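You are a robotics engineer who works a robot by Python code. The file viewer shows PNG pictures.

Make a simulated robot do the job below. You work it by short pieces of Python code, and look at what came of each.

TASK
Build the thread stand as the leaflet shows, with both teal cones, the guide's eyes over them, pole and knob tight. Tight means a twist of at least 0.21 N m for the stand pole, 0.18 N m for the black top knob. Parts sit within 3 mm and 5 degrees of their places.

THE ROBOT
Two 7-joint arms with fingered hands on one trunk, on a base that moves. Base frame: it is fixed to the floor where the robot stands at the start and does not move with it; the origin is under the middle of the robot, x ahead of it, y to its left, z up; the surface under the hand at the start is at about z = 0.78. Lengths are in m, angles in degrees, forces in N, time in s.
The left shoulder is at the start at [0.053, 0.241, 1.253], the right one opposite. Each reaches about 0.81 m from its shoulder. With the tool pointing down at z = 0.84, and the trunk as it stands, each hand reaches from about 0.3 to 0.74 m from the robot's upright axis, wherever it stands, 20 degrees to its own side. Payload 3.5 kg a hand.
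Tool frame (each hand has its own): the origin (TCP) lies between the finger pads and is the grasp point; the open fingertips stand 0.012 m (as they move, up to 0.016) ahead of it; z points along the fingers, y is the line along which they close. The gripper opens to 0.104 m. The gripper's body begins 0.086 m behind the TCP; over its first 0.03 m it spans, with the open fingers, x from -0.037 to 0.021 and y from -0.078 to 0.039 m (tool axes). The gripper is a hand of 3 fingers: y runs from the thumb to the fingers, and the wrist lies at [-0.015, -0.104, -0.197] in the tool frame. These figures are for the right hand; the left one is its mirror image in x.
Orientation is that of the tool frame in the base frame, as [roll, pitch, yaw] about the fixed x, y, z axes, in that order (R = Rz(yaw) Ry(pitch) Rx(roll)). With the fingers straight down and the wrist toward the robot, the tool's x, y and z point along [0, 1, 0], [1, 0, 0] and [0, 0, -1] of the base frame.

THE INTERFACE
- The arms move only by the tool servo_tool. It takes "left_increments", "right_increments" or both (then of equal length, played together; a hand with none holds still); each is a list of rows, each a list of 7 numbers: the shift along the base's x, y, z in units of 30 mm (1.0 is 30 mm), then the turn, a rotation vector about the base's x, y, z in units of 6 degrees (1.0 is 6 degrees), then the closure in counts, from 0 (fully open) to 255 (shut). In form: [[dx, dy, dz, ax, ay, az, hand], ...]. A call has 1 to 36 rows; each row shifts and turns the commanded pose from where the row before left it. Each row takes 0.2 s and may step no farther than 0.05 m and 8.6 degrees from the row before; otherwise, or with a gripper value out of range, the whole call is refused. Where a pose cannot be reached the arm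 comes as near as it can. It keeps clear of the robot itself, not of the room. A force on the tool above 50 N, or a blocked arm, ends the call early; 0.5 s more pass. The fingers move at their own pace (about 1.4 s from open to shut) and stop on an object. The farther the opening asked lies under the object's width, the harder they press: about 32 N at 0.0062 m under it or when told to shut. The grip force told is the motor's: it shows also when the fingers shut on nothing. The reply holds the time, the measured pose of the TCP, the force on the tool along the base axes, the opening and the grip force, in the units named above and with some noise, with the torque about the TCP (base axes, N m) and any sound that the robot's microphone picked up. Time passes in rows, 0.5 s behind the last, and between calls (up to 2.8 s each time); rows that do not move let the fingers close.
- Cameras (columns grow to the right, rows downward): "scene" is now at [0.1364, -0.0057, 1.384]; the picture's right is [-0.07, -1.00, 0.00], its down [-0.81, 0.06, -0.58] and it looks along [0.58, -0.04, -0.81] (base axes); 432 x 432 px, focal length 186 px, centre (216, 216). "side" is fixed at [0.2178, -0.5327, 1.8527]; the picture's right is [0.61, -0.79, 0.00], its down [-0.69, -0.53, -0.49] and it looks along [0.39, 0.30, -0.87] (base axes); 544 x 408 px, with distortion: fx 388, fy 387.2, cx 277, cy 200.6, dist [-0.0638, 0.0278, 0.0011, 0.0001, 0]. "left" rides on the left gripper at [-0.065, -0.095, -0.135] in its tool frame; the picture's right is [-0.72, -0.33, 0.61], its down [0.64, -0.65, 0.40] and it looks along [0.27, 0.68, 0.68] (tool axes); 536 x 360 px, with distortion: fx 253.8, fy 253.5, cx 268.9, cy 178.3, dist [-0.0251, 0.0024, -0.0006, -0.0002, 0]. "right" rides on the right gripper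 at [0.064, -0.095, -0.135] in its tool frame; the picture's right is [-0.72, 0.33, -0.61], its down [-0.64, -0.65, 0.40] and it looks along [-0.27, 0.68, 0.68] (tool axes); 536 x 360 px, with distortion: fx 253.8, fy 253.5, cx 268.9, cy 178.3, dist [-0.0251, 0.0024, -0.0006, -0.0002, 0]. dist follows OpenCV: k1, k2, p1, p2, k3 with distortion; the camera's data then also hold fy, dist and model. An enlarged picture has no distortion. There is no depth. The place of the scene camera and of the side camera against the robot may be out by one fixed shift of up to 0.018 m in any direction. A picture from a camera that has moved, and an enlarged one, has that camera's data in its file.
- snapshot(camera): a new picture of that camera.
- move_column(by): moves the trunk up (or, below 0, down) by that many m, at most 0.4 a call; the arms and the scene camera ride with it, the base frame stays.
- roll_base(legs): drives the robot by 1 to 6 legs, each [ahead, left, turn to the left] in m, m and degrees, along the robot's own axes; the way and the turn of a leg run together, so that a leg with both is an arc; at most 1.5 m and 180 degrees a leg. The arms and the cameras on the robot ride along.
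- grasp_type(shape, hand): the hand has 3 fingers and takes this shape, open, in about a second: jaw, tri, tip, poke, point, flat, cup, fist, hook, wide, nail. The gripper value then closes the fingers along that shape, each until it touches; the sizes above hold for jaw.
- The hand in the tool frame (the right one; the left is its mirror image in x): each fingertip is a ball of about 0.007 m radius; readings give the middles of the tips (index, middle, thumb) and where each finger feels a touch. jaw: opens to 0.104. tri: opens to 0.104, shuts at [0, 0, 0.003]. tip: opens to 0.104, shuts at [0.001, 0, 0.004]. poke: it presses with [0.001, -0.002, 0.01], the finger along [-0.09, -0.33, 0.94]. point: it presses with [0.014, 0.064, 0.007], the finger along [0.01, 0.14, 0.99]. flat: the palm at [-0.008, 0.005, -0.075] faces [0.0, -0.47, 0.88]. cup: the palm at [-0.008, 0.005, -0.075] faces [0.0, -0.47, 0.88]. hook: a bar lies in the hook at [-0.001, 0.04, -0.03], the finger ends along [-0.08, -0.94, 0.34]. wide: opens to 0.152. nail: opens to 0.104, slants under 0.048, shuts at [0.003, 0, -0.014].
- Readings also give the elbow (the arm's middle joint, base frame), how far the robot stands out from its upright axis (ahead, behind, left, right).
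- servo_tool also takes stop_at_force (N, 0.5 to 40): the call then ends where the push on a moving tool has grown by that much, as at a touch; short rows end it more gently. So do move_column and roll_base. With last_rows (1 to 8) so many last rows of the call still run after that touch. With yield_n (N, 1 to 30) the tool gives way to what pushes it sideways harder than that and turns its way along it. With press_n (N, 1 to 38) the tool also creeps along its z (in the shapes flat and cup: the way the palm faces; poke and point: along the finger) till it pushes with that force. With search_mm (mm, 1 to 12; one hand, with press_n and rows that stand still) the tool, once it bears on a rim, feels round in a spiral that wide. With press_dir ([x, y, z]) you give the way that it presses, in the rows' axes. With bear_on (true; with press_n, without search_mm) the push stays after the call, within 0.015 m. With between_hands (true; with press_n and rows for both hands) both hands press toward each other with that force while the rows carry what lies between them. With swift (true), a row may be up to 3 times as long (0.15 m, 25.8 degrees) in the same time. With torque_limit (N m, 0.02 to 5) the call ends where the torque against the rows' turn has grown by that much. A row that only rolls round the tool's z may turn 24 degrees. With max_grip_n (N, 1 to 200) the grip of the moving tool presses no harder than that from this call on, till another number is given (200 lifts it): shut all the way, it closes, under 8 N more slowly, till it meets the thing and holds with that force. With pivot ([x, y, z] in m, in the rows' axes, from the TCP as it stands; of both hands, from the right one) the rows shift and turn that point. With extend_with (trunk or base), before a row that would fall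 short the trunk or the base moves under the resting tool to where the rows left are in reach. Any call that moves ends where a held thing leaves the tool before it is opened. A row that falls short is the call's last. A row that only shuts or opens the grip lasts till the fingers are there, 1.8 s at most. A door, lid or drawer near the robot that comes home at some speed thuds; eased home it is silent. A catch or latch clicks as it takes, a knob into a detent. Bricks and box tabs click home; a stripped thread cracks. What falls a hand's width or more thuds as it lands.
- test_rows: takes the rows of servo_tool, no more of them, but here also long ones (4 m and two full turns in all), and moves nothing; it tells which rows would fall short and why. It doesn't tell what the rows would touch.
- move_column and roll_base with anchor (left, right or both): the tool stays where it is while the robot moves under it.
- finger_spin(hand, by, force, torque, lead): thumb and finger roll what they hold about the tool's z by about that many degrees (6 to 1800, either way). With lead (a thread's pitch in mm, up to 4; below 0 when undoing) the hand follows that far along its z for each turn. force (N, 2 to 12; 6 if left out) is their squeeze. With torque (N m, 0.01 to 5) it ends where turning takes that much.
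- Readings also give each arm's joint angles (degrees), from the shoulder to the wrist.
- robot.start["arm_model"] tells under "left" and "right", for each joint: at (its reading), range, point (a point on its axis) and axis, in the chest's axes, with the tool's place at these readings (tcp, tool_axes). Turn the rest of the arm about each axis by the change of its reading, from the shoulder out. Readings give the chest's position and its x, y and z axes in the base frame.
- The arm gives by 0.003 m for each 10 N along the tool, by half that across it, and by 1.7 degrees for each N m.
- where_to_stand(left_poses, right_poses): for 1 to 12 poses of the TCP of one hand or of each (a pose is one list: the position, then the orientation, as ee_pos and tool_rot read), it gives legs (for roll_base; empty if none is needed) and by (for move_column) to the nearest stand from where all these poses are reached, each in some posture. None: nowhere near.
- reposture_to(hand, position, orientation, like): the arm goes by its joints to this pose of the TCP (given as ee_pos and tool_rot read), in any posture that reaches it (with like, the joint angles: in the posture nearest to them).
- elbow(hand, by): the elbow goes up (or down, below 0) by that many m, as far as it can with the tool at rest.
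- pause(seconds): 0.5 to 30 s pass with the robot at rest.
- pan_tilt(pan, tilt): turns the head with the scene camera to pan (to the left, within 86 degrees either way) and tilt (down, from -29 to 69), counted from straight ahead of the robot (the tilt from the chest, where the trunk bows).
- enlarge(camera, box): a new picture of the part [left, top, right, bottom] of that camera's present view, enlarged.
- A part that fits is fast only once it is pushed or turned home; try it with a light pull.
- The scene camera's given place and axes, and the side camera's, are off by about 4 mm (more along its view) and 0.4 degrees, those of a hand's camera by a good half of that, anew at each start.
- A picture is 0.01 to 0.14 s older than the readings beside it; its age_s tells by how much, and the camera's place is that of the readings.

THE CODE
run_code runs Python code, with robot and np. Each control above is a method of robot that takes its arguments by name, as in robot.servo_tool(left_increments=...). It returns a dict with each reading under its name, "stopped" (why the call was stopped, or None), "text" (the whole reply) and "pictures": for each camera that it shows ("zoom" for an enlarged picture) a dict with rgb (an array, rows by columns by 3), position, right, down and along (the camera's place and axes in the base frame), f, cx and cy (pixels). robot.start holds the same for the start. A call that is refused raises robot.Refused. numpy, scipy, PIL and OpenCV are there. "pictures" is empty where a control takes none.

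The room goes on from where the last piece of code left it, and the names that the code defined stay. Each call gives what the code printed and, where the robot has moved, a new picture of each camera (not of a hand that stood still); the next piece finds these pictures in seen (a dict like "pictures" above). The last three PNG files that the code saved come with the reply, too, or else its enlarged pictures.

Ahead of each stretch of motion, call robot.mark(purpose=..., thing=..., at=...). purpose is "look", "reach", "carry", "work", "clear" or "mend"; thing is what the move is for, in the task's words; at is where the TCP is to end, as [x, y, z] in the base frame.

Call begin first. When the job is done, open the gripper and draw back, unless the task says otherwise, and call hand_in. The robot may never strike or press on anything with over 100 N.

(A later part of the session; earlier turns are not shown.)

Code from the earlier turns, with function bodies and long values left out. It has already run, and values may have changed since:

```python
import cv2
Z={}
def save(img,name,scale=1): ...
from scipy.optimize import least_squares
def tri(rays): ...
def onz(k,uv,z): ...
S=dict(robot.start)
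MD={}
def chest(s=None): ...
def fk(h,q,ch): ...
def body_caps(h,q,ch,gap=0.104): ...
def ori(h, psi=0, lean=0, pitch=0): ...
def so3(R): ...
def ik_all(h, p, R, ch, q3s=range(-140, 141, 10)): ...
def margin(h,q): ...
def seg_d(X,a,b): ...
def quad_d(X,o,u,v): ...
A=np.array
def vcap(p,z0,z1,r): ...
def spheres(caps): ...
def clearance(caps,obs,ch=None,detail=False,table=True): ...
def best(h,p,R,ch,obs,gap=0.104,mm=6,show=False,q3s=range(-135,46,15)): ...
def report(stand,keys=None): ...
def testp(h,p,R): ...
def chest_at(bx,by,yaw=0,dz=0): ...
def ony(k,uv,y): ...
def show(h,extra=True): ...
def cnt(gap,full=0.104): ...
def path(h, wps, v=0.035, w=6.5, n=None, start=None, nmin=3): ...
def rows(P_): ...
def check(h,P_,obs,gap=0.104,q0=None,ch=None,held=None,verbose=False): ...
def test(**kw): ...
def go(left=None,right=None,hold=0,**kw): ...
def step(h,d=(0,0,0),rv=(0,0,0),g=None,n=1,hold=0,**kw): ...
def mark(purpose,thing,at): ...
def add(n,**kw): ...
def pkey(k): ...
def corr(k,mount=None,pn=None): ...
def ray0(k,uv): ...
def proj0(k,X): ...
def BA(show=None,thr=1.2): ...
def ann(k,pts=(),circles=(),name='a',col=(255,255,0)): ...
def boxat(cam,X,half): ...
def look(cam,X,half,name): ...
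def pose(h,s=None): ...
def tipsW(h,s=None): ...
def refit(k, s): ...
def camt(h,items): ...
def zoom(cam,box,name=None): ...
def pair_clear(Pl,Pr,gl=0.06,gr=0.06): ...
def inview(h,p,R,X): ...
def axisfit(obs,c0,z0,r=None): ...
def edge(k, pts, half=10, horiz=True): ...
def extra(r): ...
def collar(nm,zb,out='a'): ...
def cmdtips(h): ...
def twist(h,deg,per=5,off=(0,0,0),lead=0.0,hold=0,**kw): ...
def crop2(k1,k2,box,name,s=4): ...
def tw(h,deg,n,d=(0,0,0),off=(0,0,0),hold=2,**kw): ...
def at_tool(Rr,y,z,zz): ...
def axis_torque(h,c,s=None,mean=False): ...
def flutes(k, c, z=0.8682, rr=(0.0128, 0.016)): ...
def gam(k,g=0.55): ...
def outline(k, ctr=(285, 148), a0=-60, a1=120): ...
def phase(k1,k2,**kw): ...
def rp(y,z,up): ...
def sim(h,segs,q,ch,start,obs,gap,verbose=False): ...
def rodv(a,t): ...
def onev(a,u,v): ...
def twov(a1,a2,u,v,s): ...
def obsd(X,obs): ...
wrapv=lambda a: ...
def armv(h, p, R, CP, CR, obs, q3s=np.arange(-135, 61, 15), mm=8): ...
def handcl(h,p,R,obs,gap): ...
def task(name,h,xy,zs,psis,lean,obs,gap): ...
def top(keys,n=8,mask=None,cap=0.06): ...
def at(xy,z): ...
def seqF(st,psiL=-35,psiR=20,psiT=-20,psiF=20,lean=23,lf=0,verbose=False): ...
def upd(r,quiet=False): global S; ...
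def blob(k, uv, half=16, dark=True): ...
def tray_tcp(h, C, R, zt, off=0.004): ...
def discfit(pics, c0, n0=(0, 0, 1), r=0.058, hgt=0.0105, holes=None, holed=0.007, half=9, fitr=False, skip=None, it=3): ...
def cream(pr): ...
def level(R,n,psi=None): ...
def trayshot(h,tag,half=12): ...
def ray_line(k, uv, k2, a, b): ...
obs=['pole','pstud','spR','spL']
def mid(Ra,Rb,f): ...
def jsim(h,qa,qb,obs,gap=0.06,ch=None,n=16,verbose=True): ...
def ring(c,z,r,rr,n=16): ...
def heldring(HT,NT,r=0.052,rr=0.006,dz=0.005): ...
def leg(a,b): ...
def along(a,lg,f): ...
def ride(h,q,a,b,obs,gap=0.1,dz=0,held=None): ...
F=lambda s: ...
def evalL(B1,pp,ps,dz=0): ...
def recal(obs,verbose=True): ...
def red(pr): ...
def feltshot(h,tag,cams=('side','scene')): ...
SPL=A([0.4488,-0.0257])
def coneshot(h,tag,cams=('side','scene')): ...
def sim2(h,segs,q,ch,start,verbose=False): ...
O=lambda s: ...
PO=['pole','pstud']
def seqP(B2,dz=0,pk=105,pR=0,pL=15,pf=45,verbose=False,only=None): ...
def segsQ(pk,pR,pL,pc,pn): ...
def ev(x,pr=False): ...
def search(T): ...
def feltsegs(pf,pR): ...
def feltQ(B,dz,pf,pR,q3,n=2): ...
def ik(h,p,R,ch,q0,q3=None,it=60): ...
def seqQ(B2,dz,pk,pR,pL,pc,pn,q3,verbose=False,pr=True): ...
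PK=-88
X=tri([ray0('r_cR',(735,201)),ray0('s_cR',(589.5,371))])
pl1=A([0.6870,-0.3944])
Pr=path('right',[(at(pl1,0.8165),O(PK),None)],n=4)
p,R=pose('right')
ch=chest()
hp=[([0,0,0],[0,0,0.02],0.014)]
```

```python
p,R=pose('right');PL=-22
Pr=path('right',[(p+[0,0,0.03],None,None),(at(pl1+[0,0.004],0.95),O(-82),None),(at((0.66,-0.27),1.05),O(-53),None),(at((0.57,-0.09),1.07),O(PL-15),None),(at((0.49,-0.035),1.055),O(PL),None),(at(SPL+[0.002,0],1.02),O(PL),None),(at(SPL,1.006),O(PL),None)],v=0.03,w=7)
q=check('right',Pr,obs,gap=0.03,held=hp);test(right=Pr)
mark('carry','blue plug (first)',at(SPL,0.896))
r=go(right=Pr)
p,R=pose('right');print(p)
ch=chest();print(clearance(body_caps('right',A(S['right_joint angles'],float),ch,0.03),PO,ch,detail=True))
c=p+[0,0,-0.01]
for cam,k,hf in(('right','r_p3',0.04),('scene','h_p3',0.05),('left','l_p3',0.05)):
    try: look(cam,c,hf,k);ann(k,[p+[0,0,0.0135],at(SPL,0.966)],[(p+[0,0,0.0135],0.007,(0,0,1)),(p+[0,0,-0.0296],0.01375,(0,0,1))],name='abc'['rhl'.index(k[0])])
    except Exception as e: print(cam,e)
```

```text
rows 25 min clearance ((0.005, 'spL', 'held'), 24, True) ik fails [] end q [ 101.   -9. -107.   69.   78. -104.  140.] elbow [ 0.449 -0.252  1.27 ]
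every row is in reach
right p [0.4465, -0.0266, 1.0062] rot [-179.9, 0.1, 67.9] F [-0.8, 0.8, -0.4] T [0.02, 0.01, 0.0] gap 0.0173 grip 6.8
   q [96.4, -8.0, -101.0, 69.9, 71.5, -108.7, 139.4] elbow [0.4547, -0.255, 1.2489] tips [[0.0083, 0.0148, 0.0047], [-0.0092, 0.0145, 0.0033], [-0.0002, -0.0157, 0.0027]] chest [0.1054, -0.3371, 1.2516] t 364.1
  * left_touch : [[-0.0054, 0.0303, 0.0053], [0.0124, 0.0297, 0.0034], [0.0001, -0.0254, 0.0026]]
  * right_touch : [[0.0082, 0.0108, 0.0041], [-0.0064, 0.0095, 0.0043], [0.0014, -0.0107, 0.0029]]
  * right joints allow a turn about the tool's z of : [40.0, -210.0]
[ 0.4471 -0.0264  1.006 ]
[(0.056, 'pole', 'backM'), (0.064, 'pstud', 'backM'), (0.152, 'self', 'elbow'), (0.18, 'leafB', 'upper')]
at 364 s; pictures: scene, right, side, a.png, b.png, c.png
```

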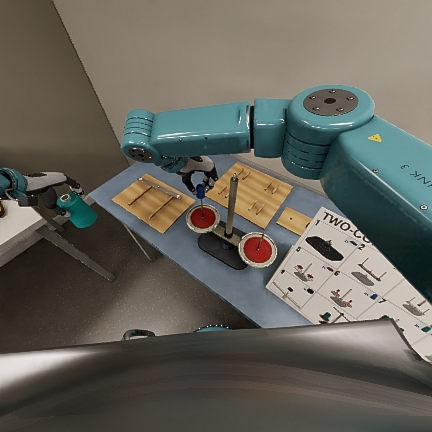

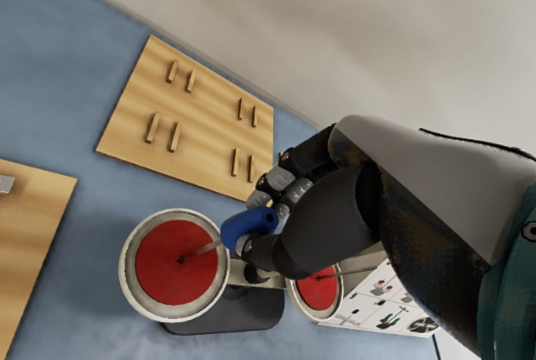

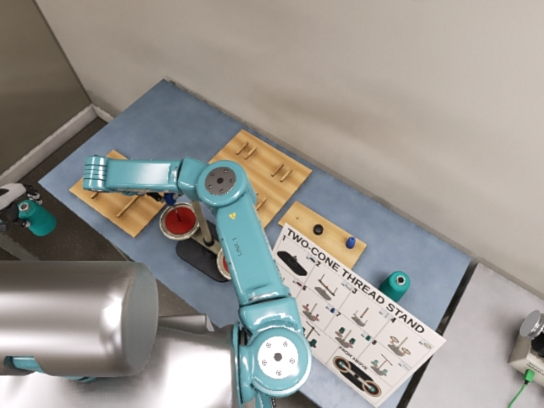

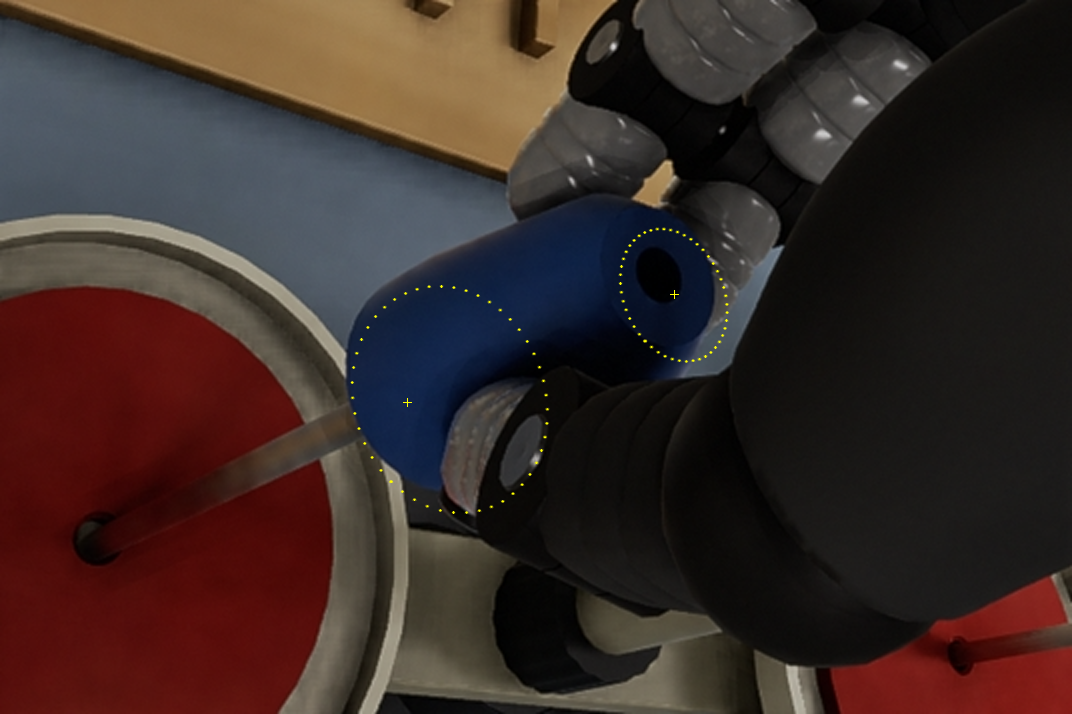

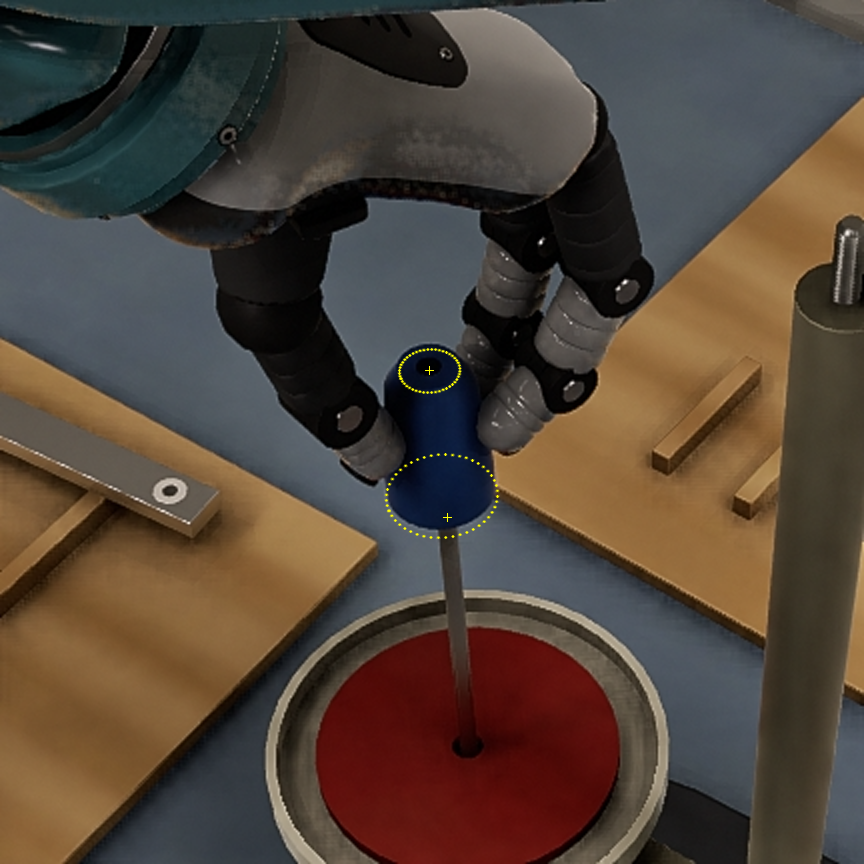

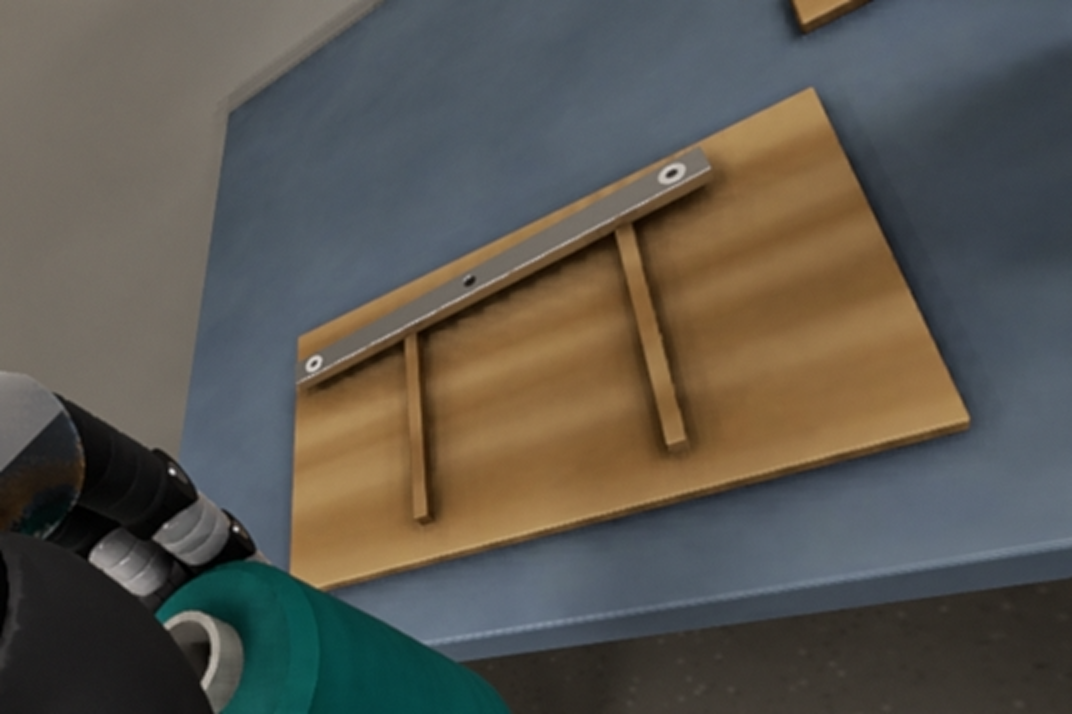

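```python
p,R=pose('right');ch=chest()
for q3 in(-101,-110,-118,-124,-130):
    qs=[q for q in ik_all('right',p,R,ch,[q3]) if q[5]<0 and q[1]<120]
    if not qs: print(q3,'none');continue
    out,q,cur=sim2('right',[('down',[(at(SPL,0.896),None)],PO,0.03,hp)],qs[0],ch,(p,R))
    print(q3,qs[0].round(0),fk('right',qs[0],ch)[2][3].round(3),out,q.round(0),fk('right',q,ch)[2][3].round(3))
print(MD['right']['rng'])
```

```text
-101 [  96.   -8. -101.   70.   72. -109.  139.] [ 0.454 -0.255  1.25 ] ['down:6(pstud/fore@4) m7j6 q3=-109'] [  85.  -12. -109.   60.   65.  -99.  140.] [ 0.434 -0.249  1.187]
-110 [ 103.  -10. -110.   70.   82. -102.  141.] [ 0.446 -0.251  1.278] ['down:19(pstud/fore@4) m9j2 q3=-118'] [  90.  -14. -118.   60.   75.  -93.  142.] [ 0.428 -0.242  1.21 ]
-118 [ 108.  -12. -118.   70.   90.  -95.  142.] [ 0.434 -0.247  1.302] ['down:34(pstud/fore@4) m6j2 q3=-126'] [  95.  -17. -126.   60.   84.  -87.  143.] [ 0.419 -0.235  1.229]
-124 [ 112.  -15. -124.   70.   97.  -90.  141.] [ 0.422 -0.244  1.319] ['down:43(pstud/fore@4) m4j2 q3=-132'] [  98.  -19. -132.   60.   91.  -83.  143.] [ 0.409 -0.229  1.242]
-130 [ 116.  -17. -130.   70.  104.  -86.  140.] [ 0.407 -0.241  1.333] ['down:54(pstud/fore@4) m1j2 q3=-138'] [ 101.  -22. -138.   60.   98.  -79.  143.] [ 0.398 -0.224  1.254]
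[[ -66.  170.]
 [ -23.  147.]
 [-147.  147.]
 [   2.  144.]
 [-164.  164.]
 [-115.  115.]
 [-172.  172.]]
at 364 s; pictures: none, as the robot has not moved
```

```python
r=upd(robot.elbow(hand='right',by=0.068));show('right')
p,R=pose('right');print(p)
c=p+[0,0,-0.012]
look('right',c,0.045,'r_p4');look('scene',c,0.04,'h_p4');look('side',c,0.04,'s_p4')
for k,nm in(('r_p4','a'),('h_p4','b'),('s_p4','c')):
    ann(k,[p+[0,0,0.0135],at(SPL,0.966),at(SPL,0.94),at(SPL,0.866)],[],name=nm)
```

```text
right p [0.4466, -0.0269, 1.0066] rot [-179.8, 0.0, 67.9] F [0.1, 0.5, -0.7] T [0.02, 0.01, -0.01] gap 0.0173 grip 7.3
   q [111.3, -13.8, -122.5, 70.0, 95.3, -91.6, 141.4] elbow [0.4271, -0.2461, 1.3149] tips [[0.0083, 0.0148, 0.0047], [-0.0092, 0.0145, 0.0033], [-0.0002, -0.0157, 0.0027]] chest [0.1039, -0.3379, 1.2522] t 365.3
[ 0.4462 -0.0272  1.006 ]
at 365 s; pictures: scene, side, a.png, b.png, c.png
```

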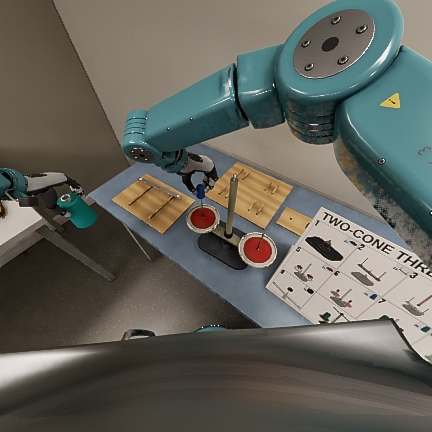

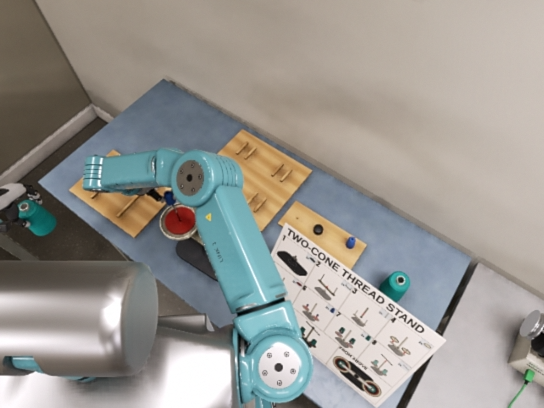

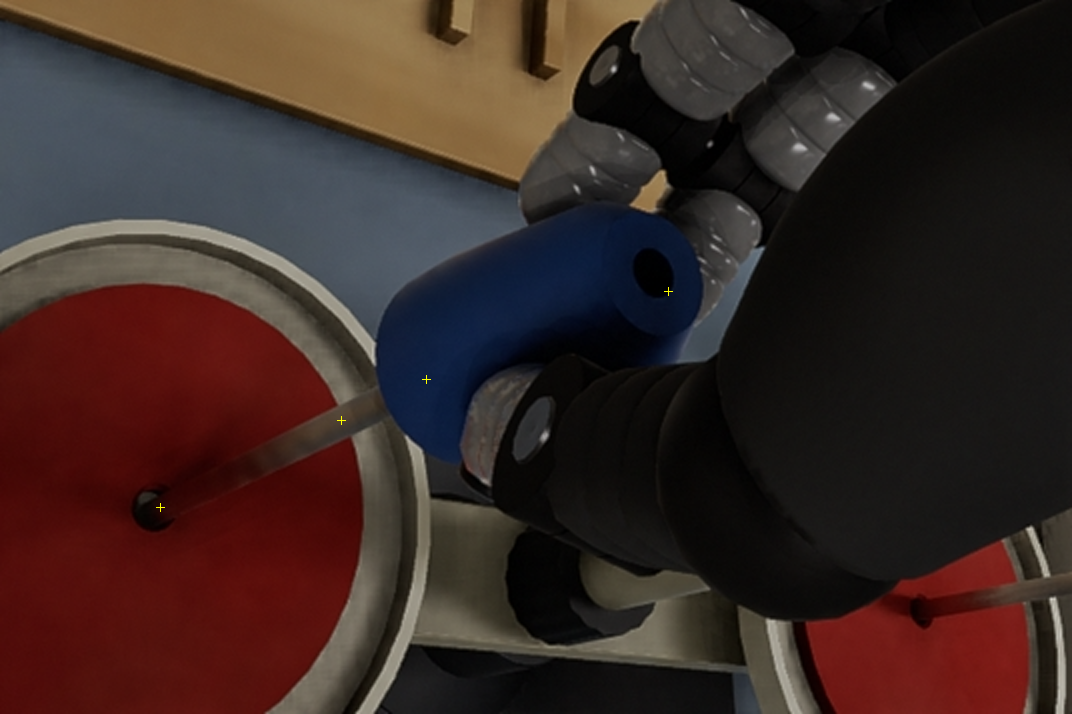

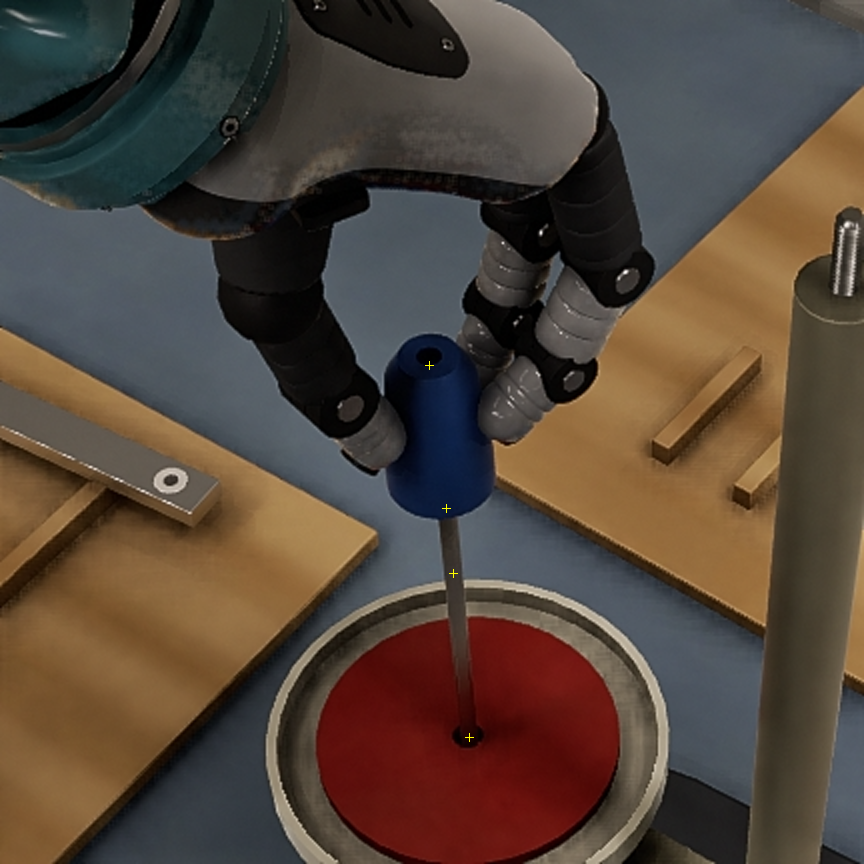

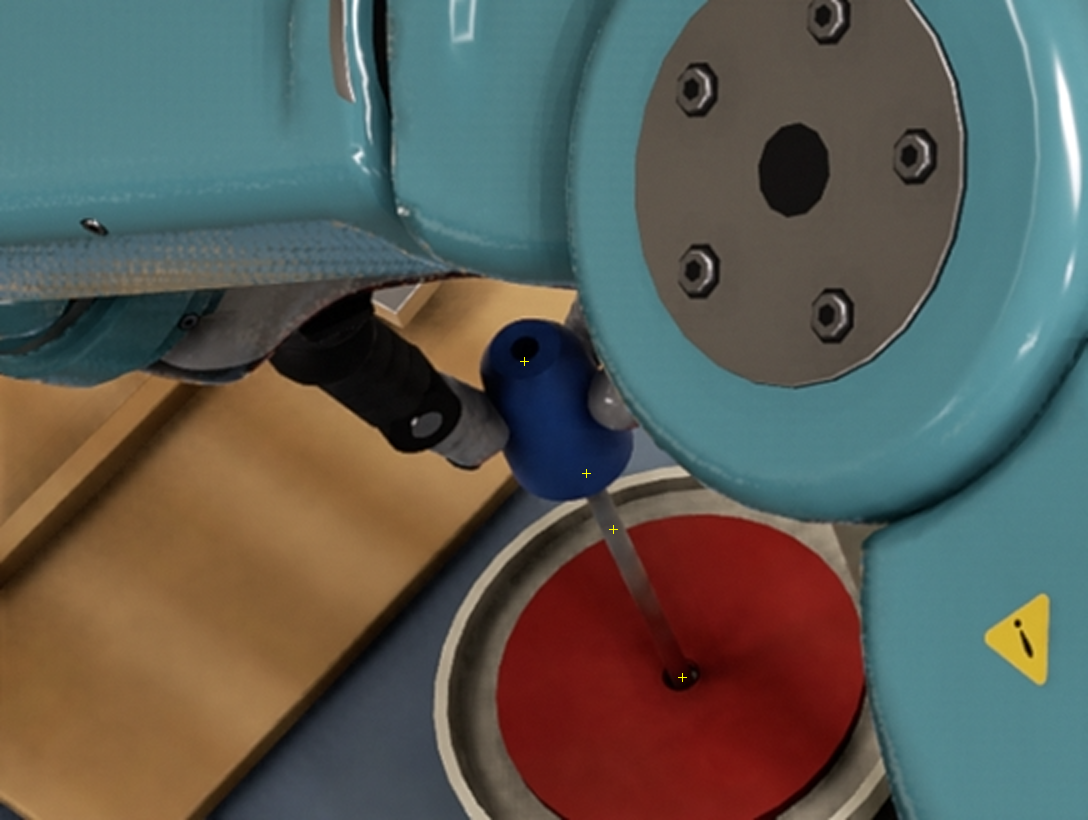

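```python
def basis(n):
    e1=np.cross(n,[0.3,0.9,0.1]);e1/=np.linalg.norm(e1);return e1,np.cross(n,e1)
def hullpts(k,b,n,prof,m=72):
    e1,e2=basis(n);t=np.linspace(0,2*np.pi,m,endpoint=False)[:,None]
    uv=np.concatenate([proj0(k,b+h_*n+r_*(np.cos(t)*e1+np.sin(t)*e2)) for h_,r_ in prof])
    from scipy.spatial import ConvexHull
    H=ConvexHull(uv);return H.equations,uv[H.vertices]
def edgeobs(k,b,n,prof,feat,half=10,stepu=9,hi=0.6,lo=0.4):
    eq,V=hullpts(k,b,n,prof);V=np.r_[V,V[:1]];s=np.r_[0,np.cumsum(np.linalg.norm(np.diff(V,axis=0),axis=1))]
    G=cv2.GaussianBlur(Z[k]['rgb'].astype(np.float32),(0,0),0.6);out=[];ss=np.arange(-half,half+0.01,0.5)
    for u in np.arange(0,s[-1],stepu):
        pt=A([np.interp(u,s,V[:,0]),np.interp(u,s,V[:,1])]);nr=eq[(eq[:,:2]@pt+eq[:,2]).argmax(),:2]
        pp=(pt+ss[:,None]*nr)/2-0.5
        if pp.min()<1 or pp[:,0].max()>G.shape[1]-2 or pp[:,1].max()>G.shape[0]-2: continue
        pr=cv2.remap(G,pp[None,:,0].astype(np.float32),pp[None,:,1].astype(np.float32),cv2.INTER_LINEAR)[0];f=feat(pr)
        if f[:4].mean()>hi and f[-4:].mean()<lo:
            a=pr[:4].mean(0);c=pr[-4:].mean(0);w=((pr-a)@(c-a))/((c-a)@(c-a));g=np.linalg.norm(np.gradient(pr,axis=0),axis=1);g=np.convolve(g,np.ones(3)/3,'same');m_=g[2:-2].argmax()+2
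            ww=g[max(m_-3,0):m_+4];sm=(ww*ss[max(m_-3,0):m_+4]).sum()/ww.sum()
            if np.linalg.norm(c-a)>18: out.append(pt+sm*nr)
    return A(out).reshape(-1,2)
blue=lambda pr:np.clip((pr[:,2]/(pr.sum(1)+1)-0.42)/0.16,0,1)
teal=lambda pr:np.clip((0.27-pr[:,0]/(pr.sum(1)+1))/0.14,0,1)
def revfit(ks,b,n,prof,feat,holes={},H=None,fitprof=False,half=12,it=3,wh=3,draw=True,prior=None):
    prof=A(prof,float);x=np.r_[b,n[0]/n[2],n[1]/n[2]];
    if fitprof: x=np.r_[x,prof.ravel()]
    def un(x):
        n=A([x[3],x[4],1]);n/=np.linalg.norm(n);return x[:3],n,(x[5:].reshape(-1,2) if fitprof else prof)
    for i in range(it):
        b,n,pf=un(x);E={k:edgeobs(k,b,n,pf,feat,half=half if i==0 else max(6,half*0.6)) for k in ks}
        def res(x):
            b,n,pf=un(x);o=[]
            for k in ks:
                if len(E[k]): eq,_=hullpts(k,b,n,pf);o+=list((E[k]@eq[:,:2].T+eq[:,2]).max(1))
            for k,uv in holes.items(): o+=list(wh*(proj0(k,b+pf[-1,0]*n)-A(uv)))
            if fitprof: o+=list((pf-prof).ravel()/0.001)+[pf[0,0]*1e5]
            if prior: o+=list(prior(b,n))
            return o
        s_=least_squares(res,x,loss='cauchy',f_scale=1.5,x_scale=np.r_[[.001]*3,.02,.02,[.001]*(len(x)-5)],diff_step=None);x=s_.x
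    b,n,pf=un(x)
    print('bottom',b.round(4),'top',(b+pf[-1,0]*n).round(4),'tilt x,y',np.degrees(np.arctan(x[3:5])).round(1),{k:len(E[k]) for k in ks},'med',np.median(np.abs(s_.fun)).round(2),pf.round(4).tolist() if fitprof else '')
    if draw:
        for k,nm in zip(ks,'abc'):
            img=cv2.resize(Z[k]['rgb'],None,fx=2,fy=2,interpolation=cv2.INTER_CUBIC).copy();_,V=hullpts(k,b,n,pf)
            cv2.polylines(img,[np.round((V-0.5)*8).astype(np.int32)],True,(255,255,0),1,cv2.LINE_AA,3)
            for u in E[k]: cv2.circle(img,tuple(int(round((v-0.5)*8)) for v in u),10,(255,0,0),-1,cv2.LINE_AA,3)
            for X in (b,b+pf[-1,0]*n): cv2.drawMarker(img,tuple(int(round(v-0.5)) for v in proj0(k,X)),(255,255,255),cv2.MARKER_CROSS,9,1)
            save(img,nm)
    return b,n,pf
hs={'r_p4':(653.5,272),'h_p4':(428.5,356.5),'s_p4':(525,348)}
T=tri([ray0(k,uv) for k,uv in hs.items()]);print(T,[(proj0(k,T)-uv).round(1) for k,uv in hs.items()])
PP=[(0,0.0135),(0.037,0.0105),(0.043,0.007)]
b,n,pf=revfit(['r_p4','h_p4','s_p4'],T-[0,0,0.043],A([0,0,1.]),PP,blue,hs,fitprof=True)
```

```text
[ 0.4483 -0.0251  1.0194] [array([ 0.3, -2.2]), array([-0.1, -0. ]), array([-0.5,  1.1])]
bottom [ 0.4479 -0.0251  0.9778] top [ 0.4483 -0.0251  1.0193] tilt x,y [0.5 0. ] {'r_p4': 37, 'h_p4': 35, 's_p4': 27} med 0.71 [[0.0, 0.0137], [0.0351, 0.011], [0.0415, 0.0074]]
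at 365 s; pictures: a.png, b.png, c.png
```

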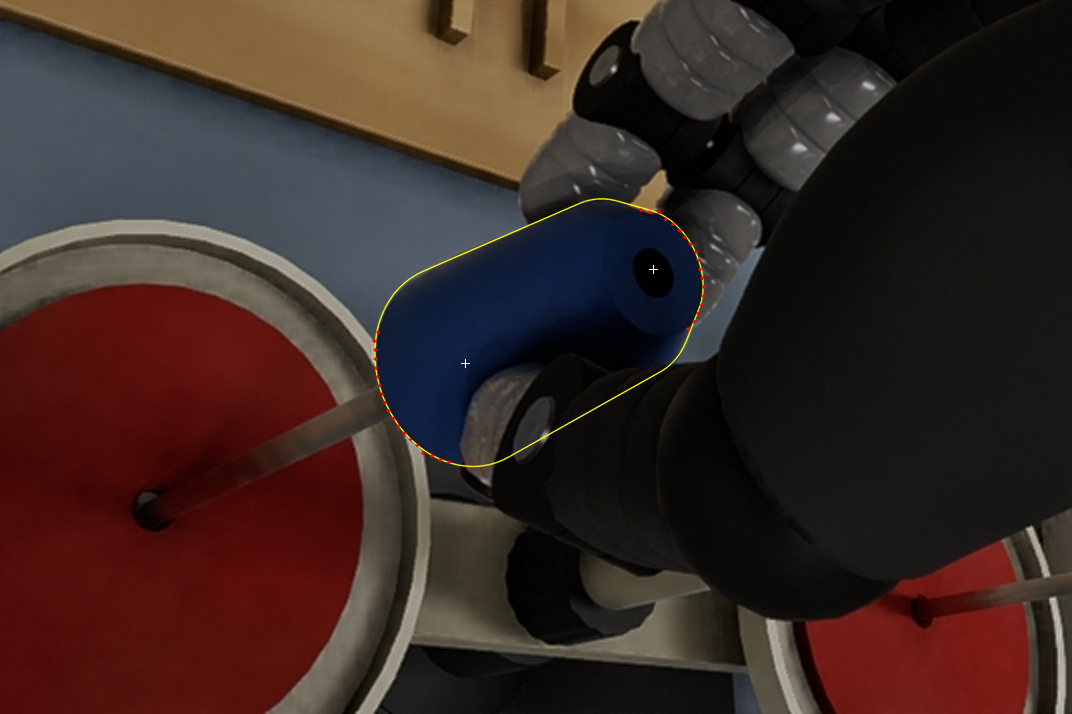

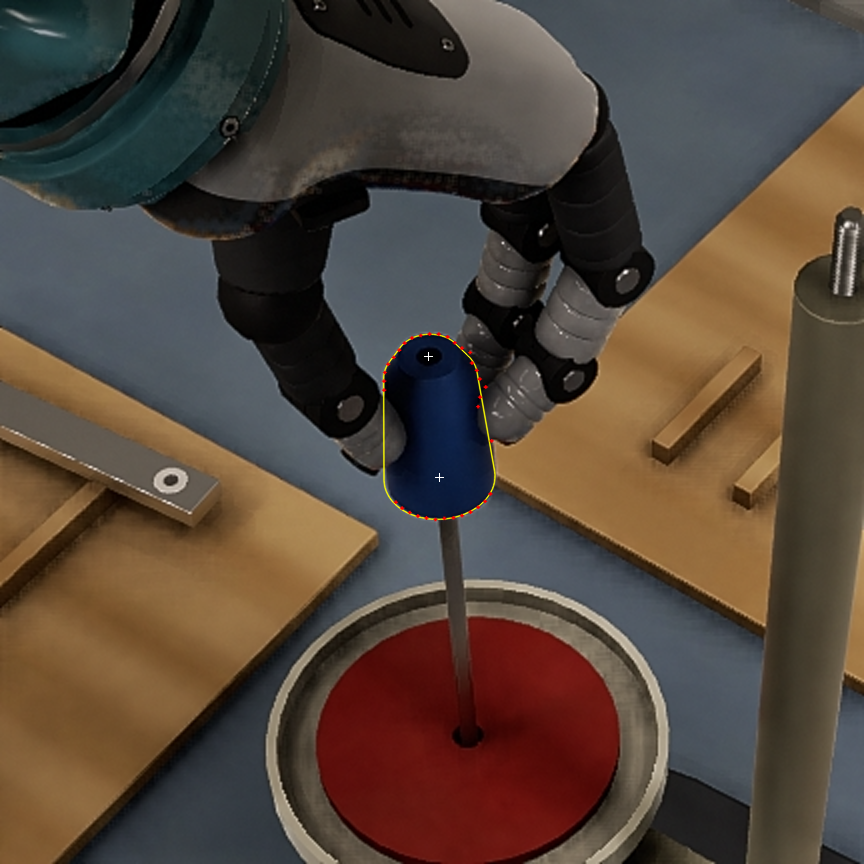

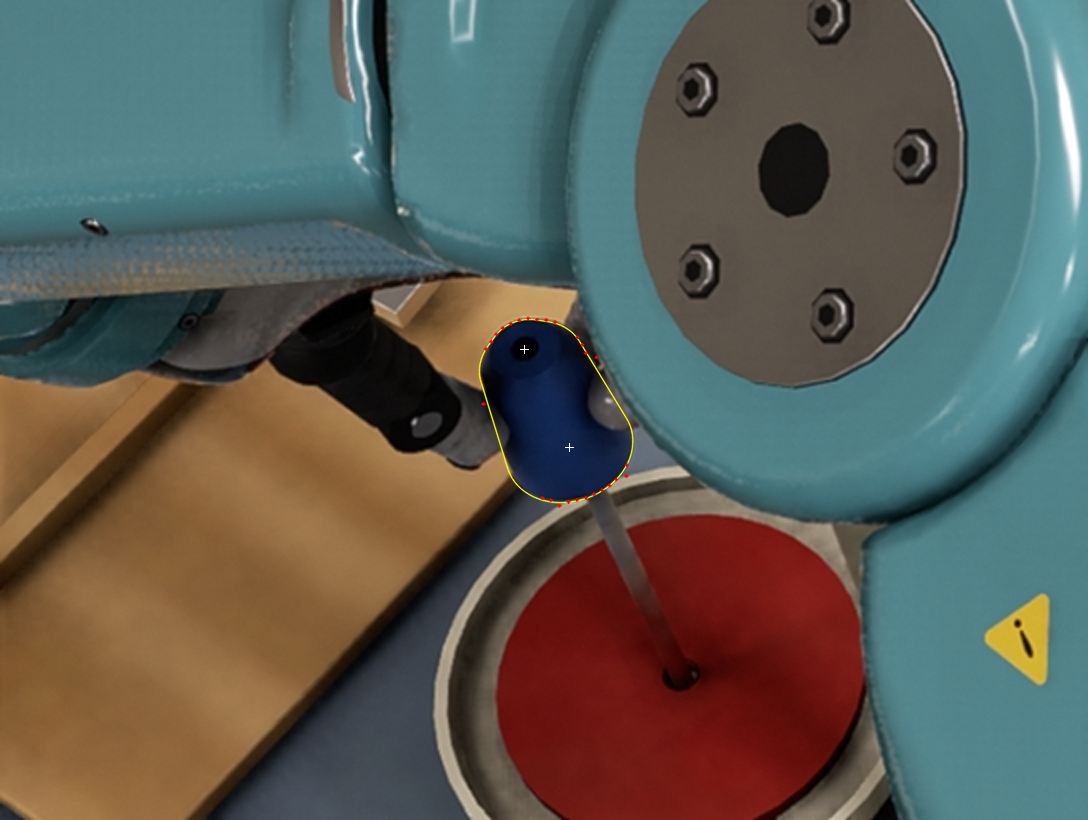

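```python
PP=pf.tolist()
p,R=pose('right');PB=(b-p)@R;print(PB)
d=A([0.0008,-0.0005,0])
Pr=path('right',[(p+d+[0,0,-0.005],None,None),(p+d+[0,0,-0.032],None,None)],n=8)
r=go(right=Pr,stop_at_force=2.0)
p,R=pose('right');print(p)
ch=chest();print(clearance(body_caps('right',A(S['right_joint angles'],float),ch,0.03),PO,ch,detail=True))
c=p+[0,0,-0.012]
look('right',c,0.045,'r_p5');look('scene',c,0.04,'h_p5')
b,n,pf=revfit(['r_p5','h_p5'],p+R@PB,A([0,0,1.]),PP,blue)
```

```text
[0.0026 0.0009 0.0282]
STOPPED: stopped in row 8 (right hand): the force on the tool changed by as much as was asked; the commanded pose now lies on the row's line, as far along as the tool got
right p [0.4482, -0.0263, 0.9758] rot [-179.8, 0.1, 67.9] F [-2.0, -0.3, 0.2] T [-0.03, -0.01, -0.03] gap 0.0173 grip 7.1
   q [99.7, -10.9, -113.3, 67.7, 80.6, -98.4, 141.6] elbow [0.4409, -0.2458, 1.2628] tips [[0.0083, 0.0148, 0.0047], [-0.0092, 0.0145, 0.0033], [-0.0002, -0.0157, 0.0027]] chest [0.1032, -0.3367, 1.2549] t 367.8
  * left_touch : [[-0.0057, 0.0299, 0.0049], [0.0127, 0.0308, 0.0035], [0.0001, -0.0248, 0.0025]]
  * right_touch : [[0.008, 0.0091, 0.004], [-0.0056, 0.009, 0.0043], [0.0008, -0.0112, 0.002]]
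  * right joints allow a turn about the tool's z of : [30.0, -110.0]
  * stopped in row 8 (right hand) : the force on the tool changed by as much as was asked; the commanded pose now lies on the row's line, as far along as the tool got
[ 0.4476 -0.0254  0.9762]
[(0.058, 'pole', 'backM'), (0.072, 'pstud', 'fore'), (0.144, 'self', 'elbow'), (0.2, 'leafB', 'upper')]
bottom [ 0.4489 -0.0254  0.9466] top [ 0.4502 -0.0239  0.988 ] tilt x,y [1.7 2. ] {'r_p5': 34, 'h_p5': 27} med 0.34
at 368 s; pictures: scene, right, side, a.png, b.png
```

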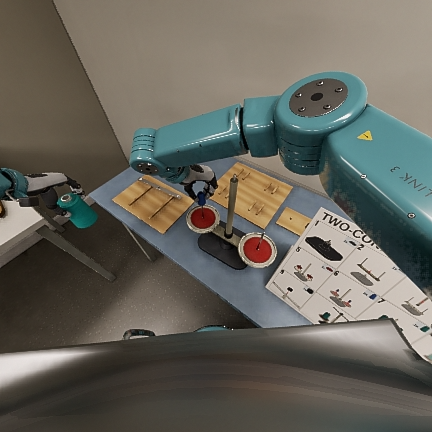

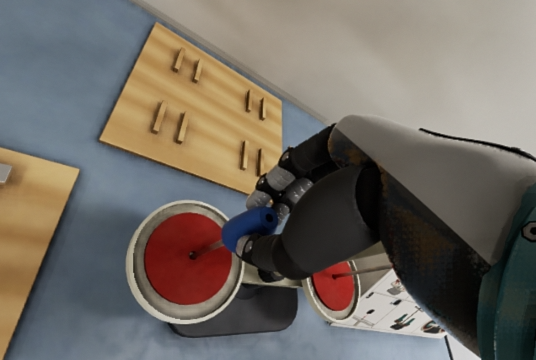

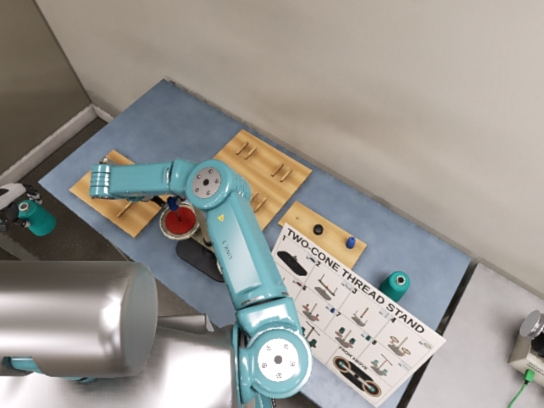

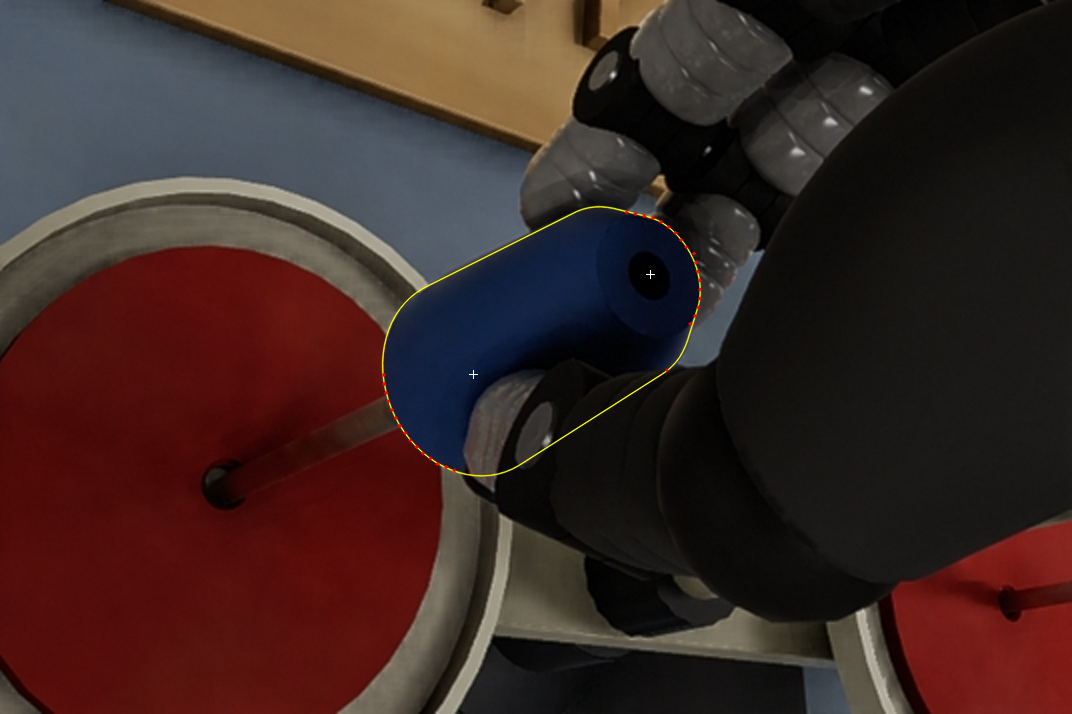

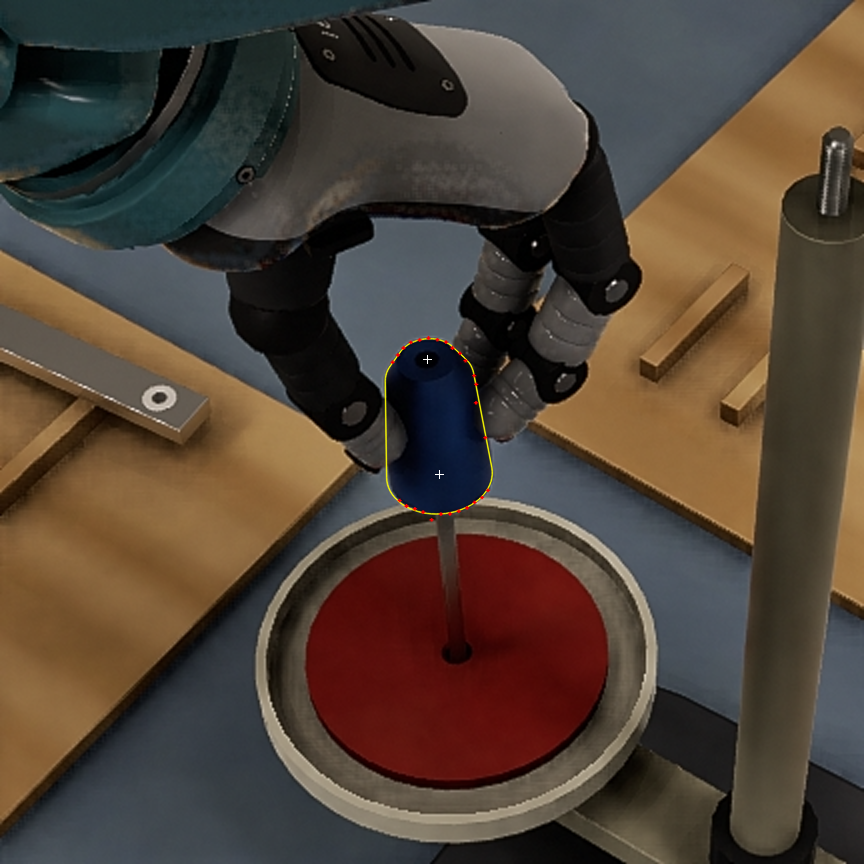

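```python
p,R=pose('right');ch=chest()
for z in(0.935,0.92,0.91,0.896):
    o=[]
    for q3 in(-100,-106,-112,-118):
        qs=[q for q in ik_all('right',at(p[:2],z),R,ch,[q3]) if q[5]<0 and q[1]<120]
        o.append((q3,clearance(body_caps('right',qs[0],ch,0.03),PO,ch)[0]))
    print(z,o)
```

```text
0.935 [(-100, 0.017), (-106, 0.027), (-112, 0.037), (-118, 0.047)]
0.92 [(-100, 0.008), (-106, 0.017), (-112, 0.027), (-118, 0.037)]
0.91 [(-100, 0.004), (-106, 0.011), (-112, 0.02), (-118, 0.03)]
0.896 [(-100, 0.0), (-106, 0.005), (-112, 0.012), (-118, 0.021)]
at 368 s; pictures: none, as the robot has not moved
```

```python
p,R=pose('right')
Pr=path('right',[(p+[-0.0012,-0.0004,-0.008],None,None),(at(p[:2]+[-0.0012,-0.0004],0.919),None,None)],n=4)
r=go(right=Pr)
p,R=pose('right');print(p)
ch=chest();print(clearance(body_caps('right',A(S['right_joint angles'],float),ch,0.03),PO,ch,detail=True))
```

```text
right p [0.4465, -0.0254, 0.9168] rot [-179.8, 0.1, 67.9] F [0.0, 0.4, -0.6] T [-0.02, 0.03, 0.01] gap 0.0173 grip 7.0
   q [87.1, -10.7, -107.9, 63.0, 66.5, -100.3, 140.4] elbow [0.4391, -0.2488, 1.2017] tips [[0.0083, 0.0148, 0.0047], [-0.0092, 0.0145, 0.0033], [-0.0002, -0.0157, 0.0027]] chest [0.1035, -0.3365, 1.2545] t 369.0
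  * left_touch : [[-0.0049, 0.0299, 0.0055], [0.0117, 0.029, 0.0042], [0.0002, -0.0251, 0.0028]]
  * right_touch : [[0.0078, 0.0105, 0.0039], [-0.0056, 0.0081, 0.0033], [0.0021, -0.0108, 0.0031]]
  * right joints allow a turn about the tool's z of : [30.0, -120.0]
[ 0.4462 -0.0256  0.9178]
[(0.019, 'pstud', 'fore'), (0.031, 'pole', 'fore'), (0.145, 'self', 'elbow'), (0.15, 'leafB', 'upper')]
at 369 s; pictures: scene, right, side
```

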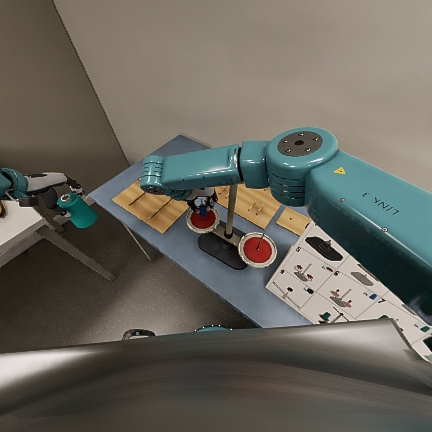

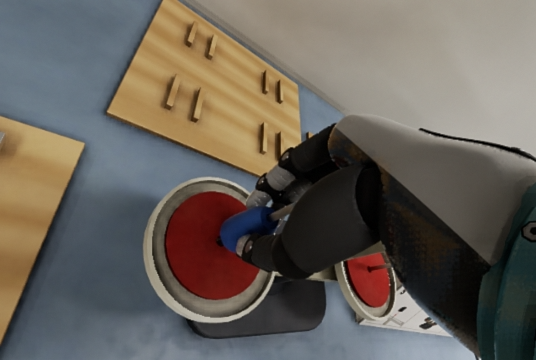

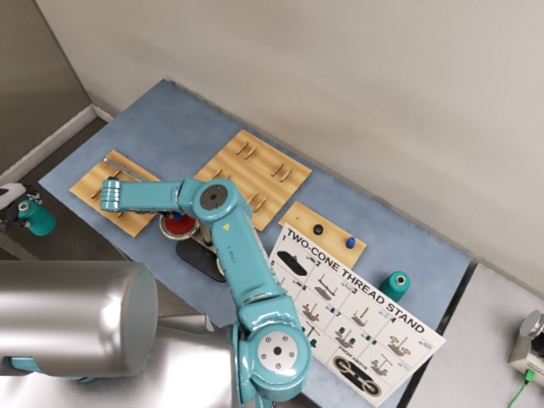

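```python
mark('clear','blue plug (first)',at(SPL,1.0))
r=step('right',g=cnt(0.036),n=1)
p,R=pose('right');print(p)
look('right',at(SPL,0.895),0.04,'r_p6');ann('r_p6',[at(SPL,0.866+0.0415)],[(at(SPL,0.866),0.0137,(0,0,1))],name='a')
pl2=A([0.7183,-0.4425])
Pr=path('right',[(at(SPL,0.995),O(PL),None),(at((0.495,-0.035),1.055),O(PL),None),(at((0.575,-0.09),1.07),O(PL-15),None),(at((0.68,-0.3),1.04),O(-62),None),(at(pl2,0.95),O(PK),None),(at(pl2,0.855),O(PK),None)],v=0.035,w=7.5)
q=check('right',Pr,obs+['knob'],gap=0.036,verbose=True);test(right=Pr)
```

```text
right p [0.4465, -0.0254, 0.9167] rot [-179.9, 0.1, 67.9] F [0.8, 0.3, -0.8] T [0.05, -0.01, -0.02] gap 0.0344 grip 0.1
   q [87.1, -10.7, -108.0, 62.9, 66.6, -100.3, 140.5] elbow [0.4391, -0.2488, 1.2017] tips [[0.0083, 0.0237, 0.0037], [-0.0087, 0.0253, 0.0036], [0.0005, -0.0252, 0.0035]] chest [0.1034, -0.3365, 1.2545] t 370.4
  * left_mean force : [-0.17, -0.06, -1.51]
  * left_touch : [[-0.0049, 0.0299, 0.005], [0.0119, 0.0302, 0.0034], [0.0, -0.0255, 0.0032]]
  * right_mean force : [0.05, -0.09, -0.03]
  * right joints allow a turn about the tool's z of : [30.0, -120.0]
[ 0.4466 -0.0259  0.9176]
0 [ 0.447 -0.026  0.93 ] True (0.013, 'spL', 'idx2') [  88.  -10. -107.   64.   67. -101.  141.] [ 0.44  -0.25   1.209]
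1 [ 0.447 -0.026  0.957] True (0.013, 'spL', 'idx2') [  91.   -9. -105.   67.   69. -104.  140.] [ 0.446 -0.252  1.225]
2 [ 0.449 -0.026  0.99 ] True (0.022, 'spL', 'th2') [  95.   -8. -103.   69.   71. -107.  140.] [ 0.451 -0.254  1.244]
3 [ 0.46  -0.027  1.022] True (0.045, 'spL', 'th2') [  98.   -6. -101.   70.   72. -108.  138.] [ 0.459 -0.259  1.263]
4 [ 0.485 -0.033  1.05 ] True (0.07, 'pstud', 'backM') [ 101.   -3. -100.   71.   73. -109.  134.] [ 0.472 -0.271  1.279]
5 [ 0.512 -0.042  1.06 ] True (0.078, 'pstud', 'backM') [ 102.   -0. -100.   70.   74. -110.  133.] [ 0.482 -0.28   1.285]
6 [ 0.542 -0.061  1.067] True (0.085, 'pole', 'th1') [ 103.    3. -100.   69.   74. -111.  134.] [ 0.496 -0.295  1.288]
7 [ 0.57  -0.084  1.07 ] True (0.09, 'pstud', 'flange') [ 103.    8. -100.   70.   75. -112.  135.] [ 0.512 -0.312  1.289]
8 [ 0.59  -0.109  1.07 ] True (0.091, 'pstud', 'flange') [ 103.   12. -100.   73.   75. -113.  137.] [ 0.526 -0.331  1.289]
9 [ 0.609 -0.137  1.068] True (0.096, 'pstud', 'flange') [ 103.   17. -100.   76.   76. -113.  139.] [ 0.54  -0.354  1.288]
10 [ 0.626 -0.168  1.064] True (0.105, 'pstud', 'flange') [ 103.   23. -100.   80.   76. -114.  141.] [ 0.553 -0.38   1.287]
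11 [ 0.641 -0.2    1.06 ] True (0.119, 'pstud', 'flange') [ 103.   28. -101.   84.   77. -114.  143.] [ 0.564 -0.407  1.285]
12 [ 0.655 -0.233  1.054] True (0.113, 'leafB', 'mid2') [ 103.   34. -102.   87.   77. -114.  145.] [ 0.572 -0.435  1.283]
13 [ 0.668 -0.266  1.048] True (0.111, 'leafB', 'mid2') [ 103.   39. -103.   90.   76. -114.  146.] [ 0.577 -0.462  1.28 ]
14 [ 0.679 -0.296  1.041] True (0.108, 'leafB', 'th2') [ 103.   44. -103.   92.   76. -113.  147.] [ 0.58  -0.487  1.277]
15 [ 0.689 -0.329  1.031] True (0.112, 'leafB', 'th2') [ 102.   48. -104.   93.   76. -113.  149.] [ 0.581 -0.511  1.272]
16 [ 0.699 -0.367  1.017] True (0.119, 'leafB', 'flange') [ 101.   54. -105.   93.   75. -112.  151.] [ 0.579 -0.537  1.265]
17 [ 0.709 -0.402  0.999] True (0.112, 'wall', 'cam') [  99.   58. -106.   92.   74. -110.  152.] [ 0.576 -0.56   1.257]
18 [ 0.715 -0.43   0.977] True (0.096, 'wall', 'cam') [  97.   60. -107.   90.   74. -108.  153.] [ 0.573 -0.573  1.249]
19 [ 0.718 -0.442  0.954] True (0.084, 'wall', 'cam') [  94.   60. -107.   87.   75. -105.  156.] [ 0.573 -0.573  1.24 ]
20 [ 0.718 -0.442  0.926] True (0.082, 'wall', 'cam') [  91.   59. -108.   84.   75. -102.  157.] [ 0.574 -0.565  1.229]
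21 [ 0.718 -0.442  0.891] True (0.082, 'wall', 'cam') [  86.   56. -109.   80.   74.  -97.  157.] [ 0.574 -0.555  1.214]
22 [ 0.718 -0.442  0.864] True (0.082, 'knob', 'th2') [  83.   54. -110.   77.   74.  -94.  157.] [ 0.574 -0.545  1.202]
23 [ 0.718 -0.442  0.855] True (0.076, 'knob', 'th2') [  82.   53. -110.   75.   74.  -92.  157.] [ 0.574 -0.542  1.197]
rows 24 min clearance ((0.013, 'spL', 'idx2'), 0, True) ik fails [] end q [  82.   53. -110.   75.   74.  -92.  157.] elbow [ 0.574 -0.542  1.197]
every row is in reach
at 370 s; pictures: scene, right, side, a.png
```

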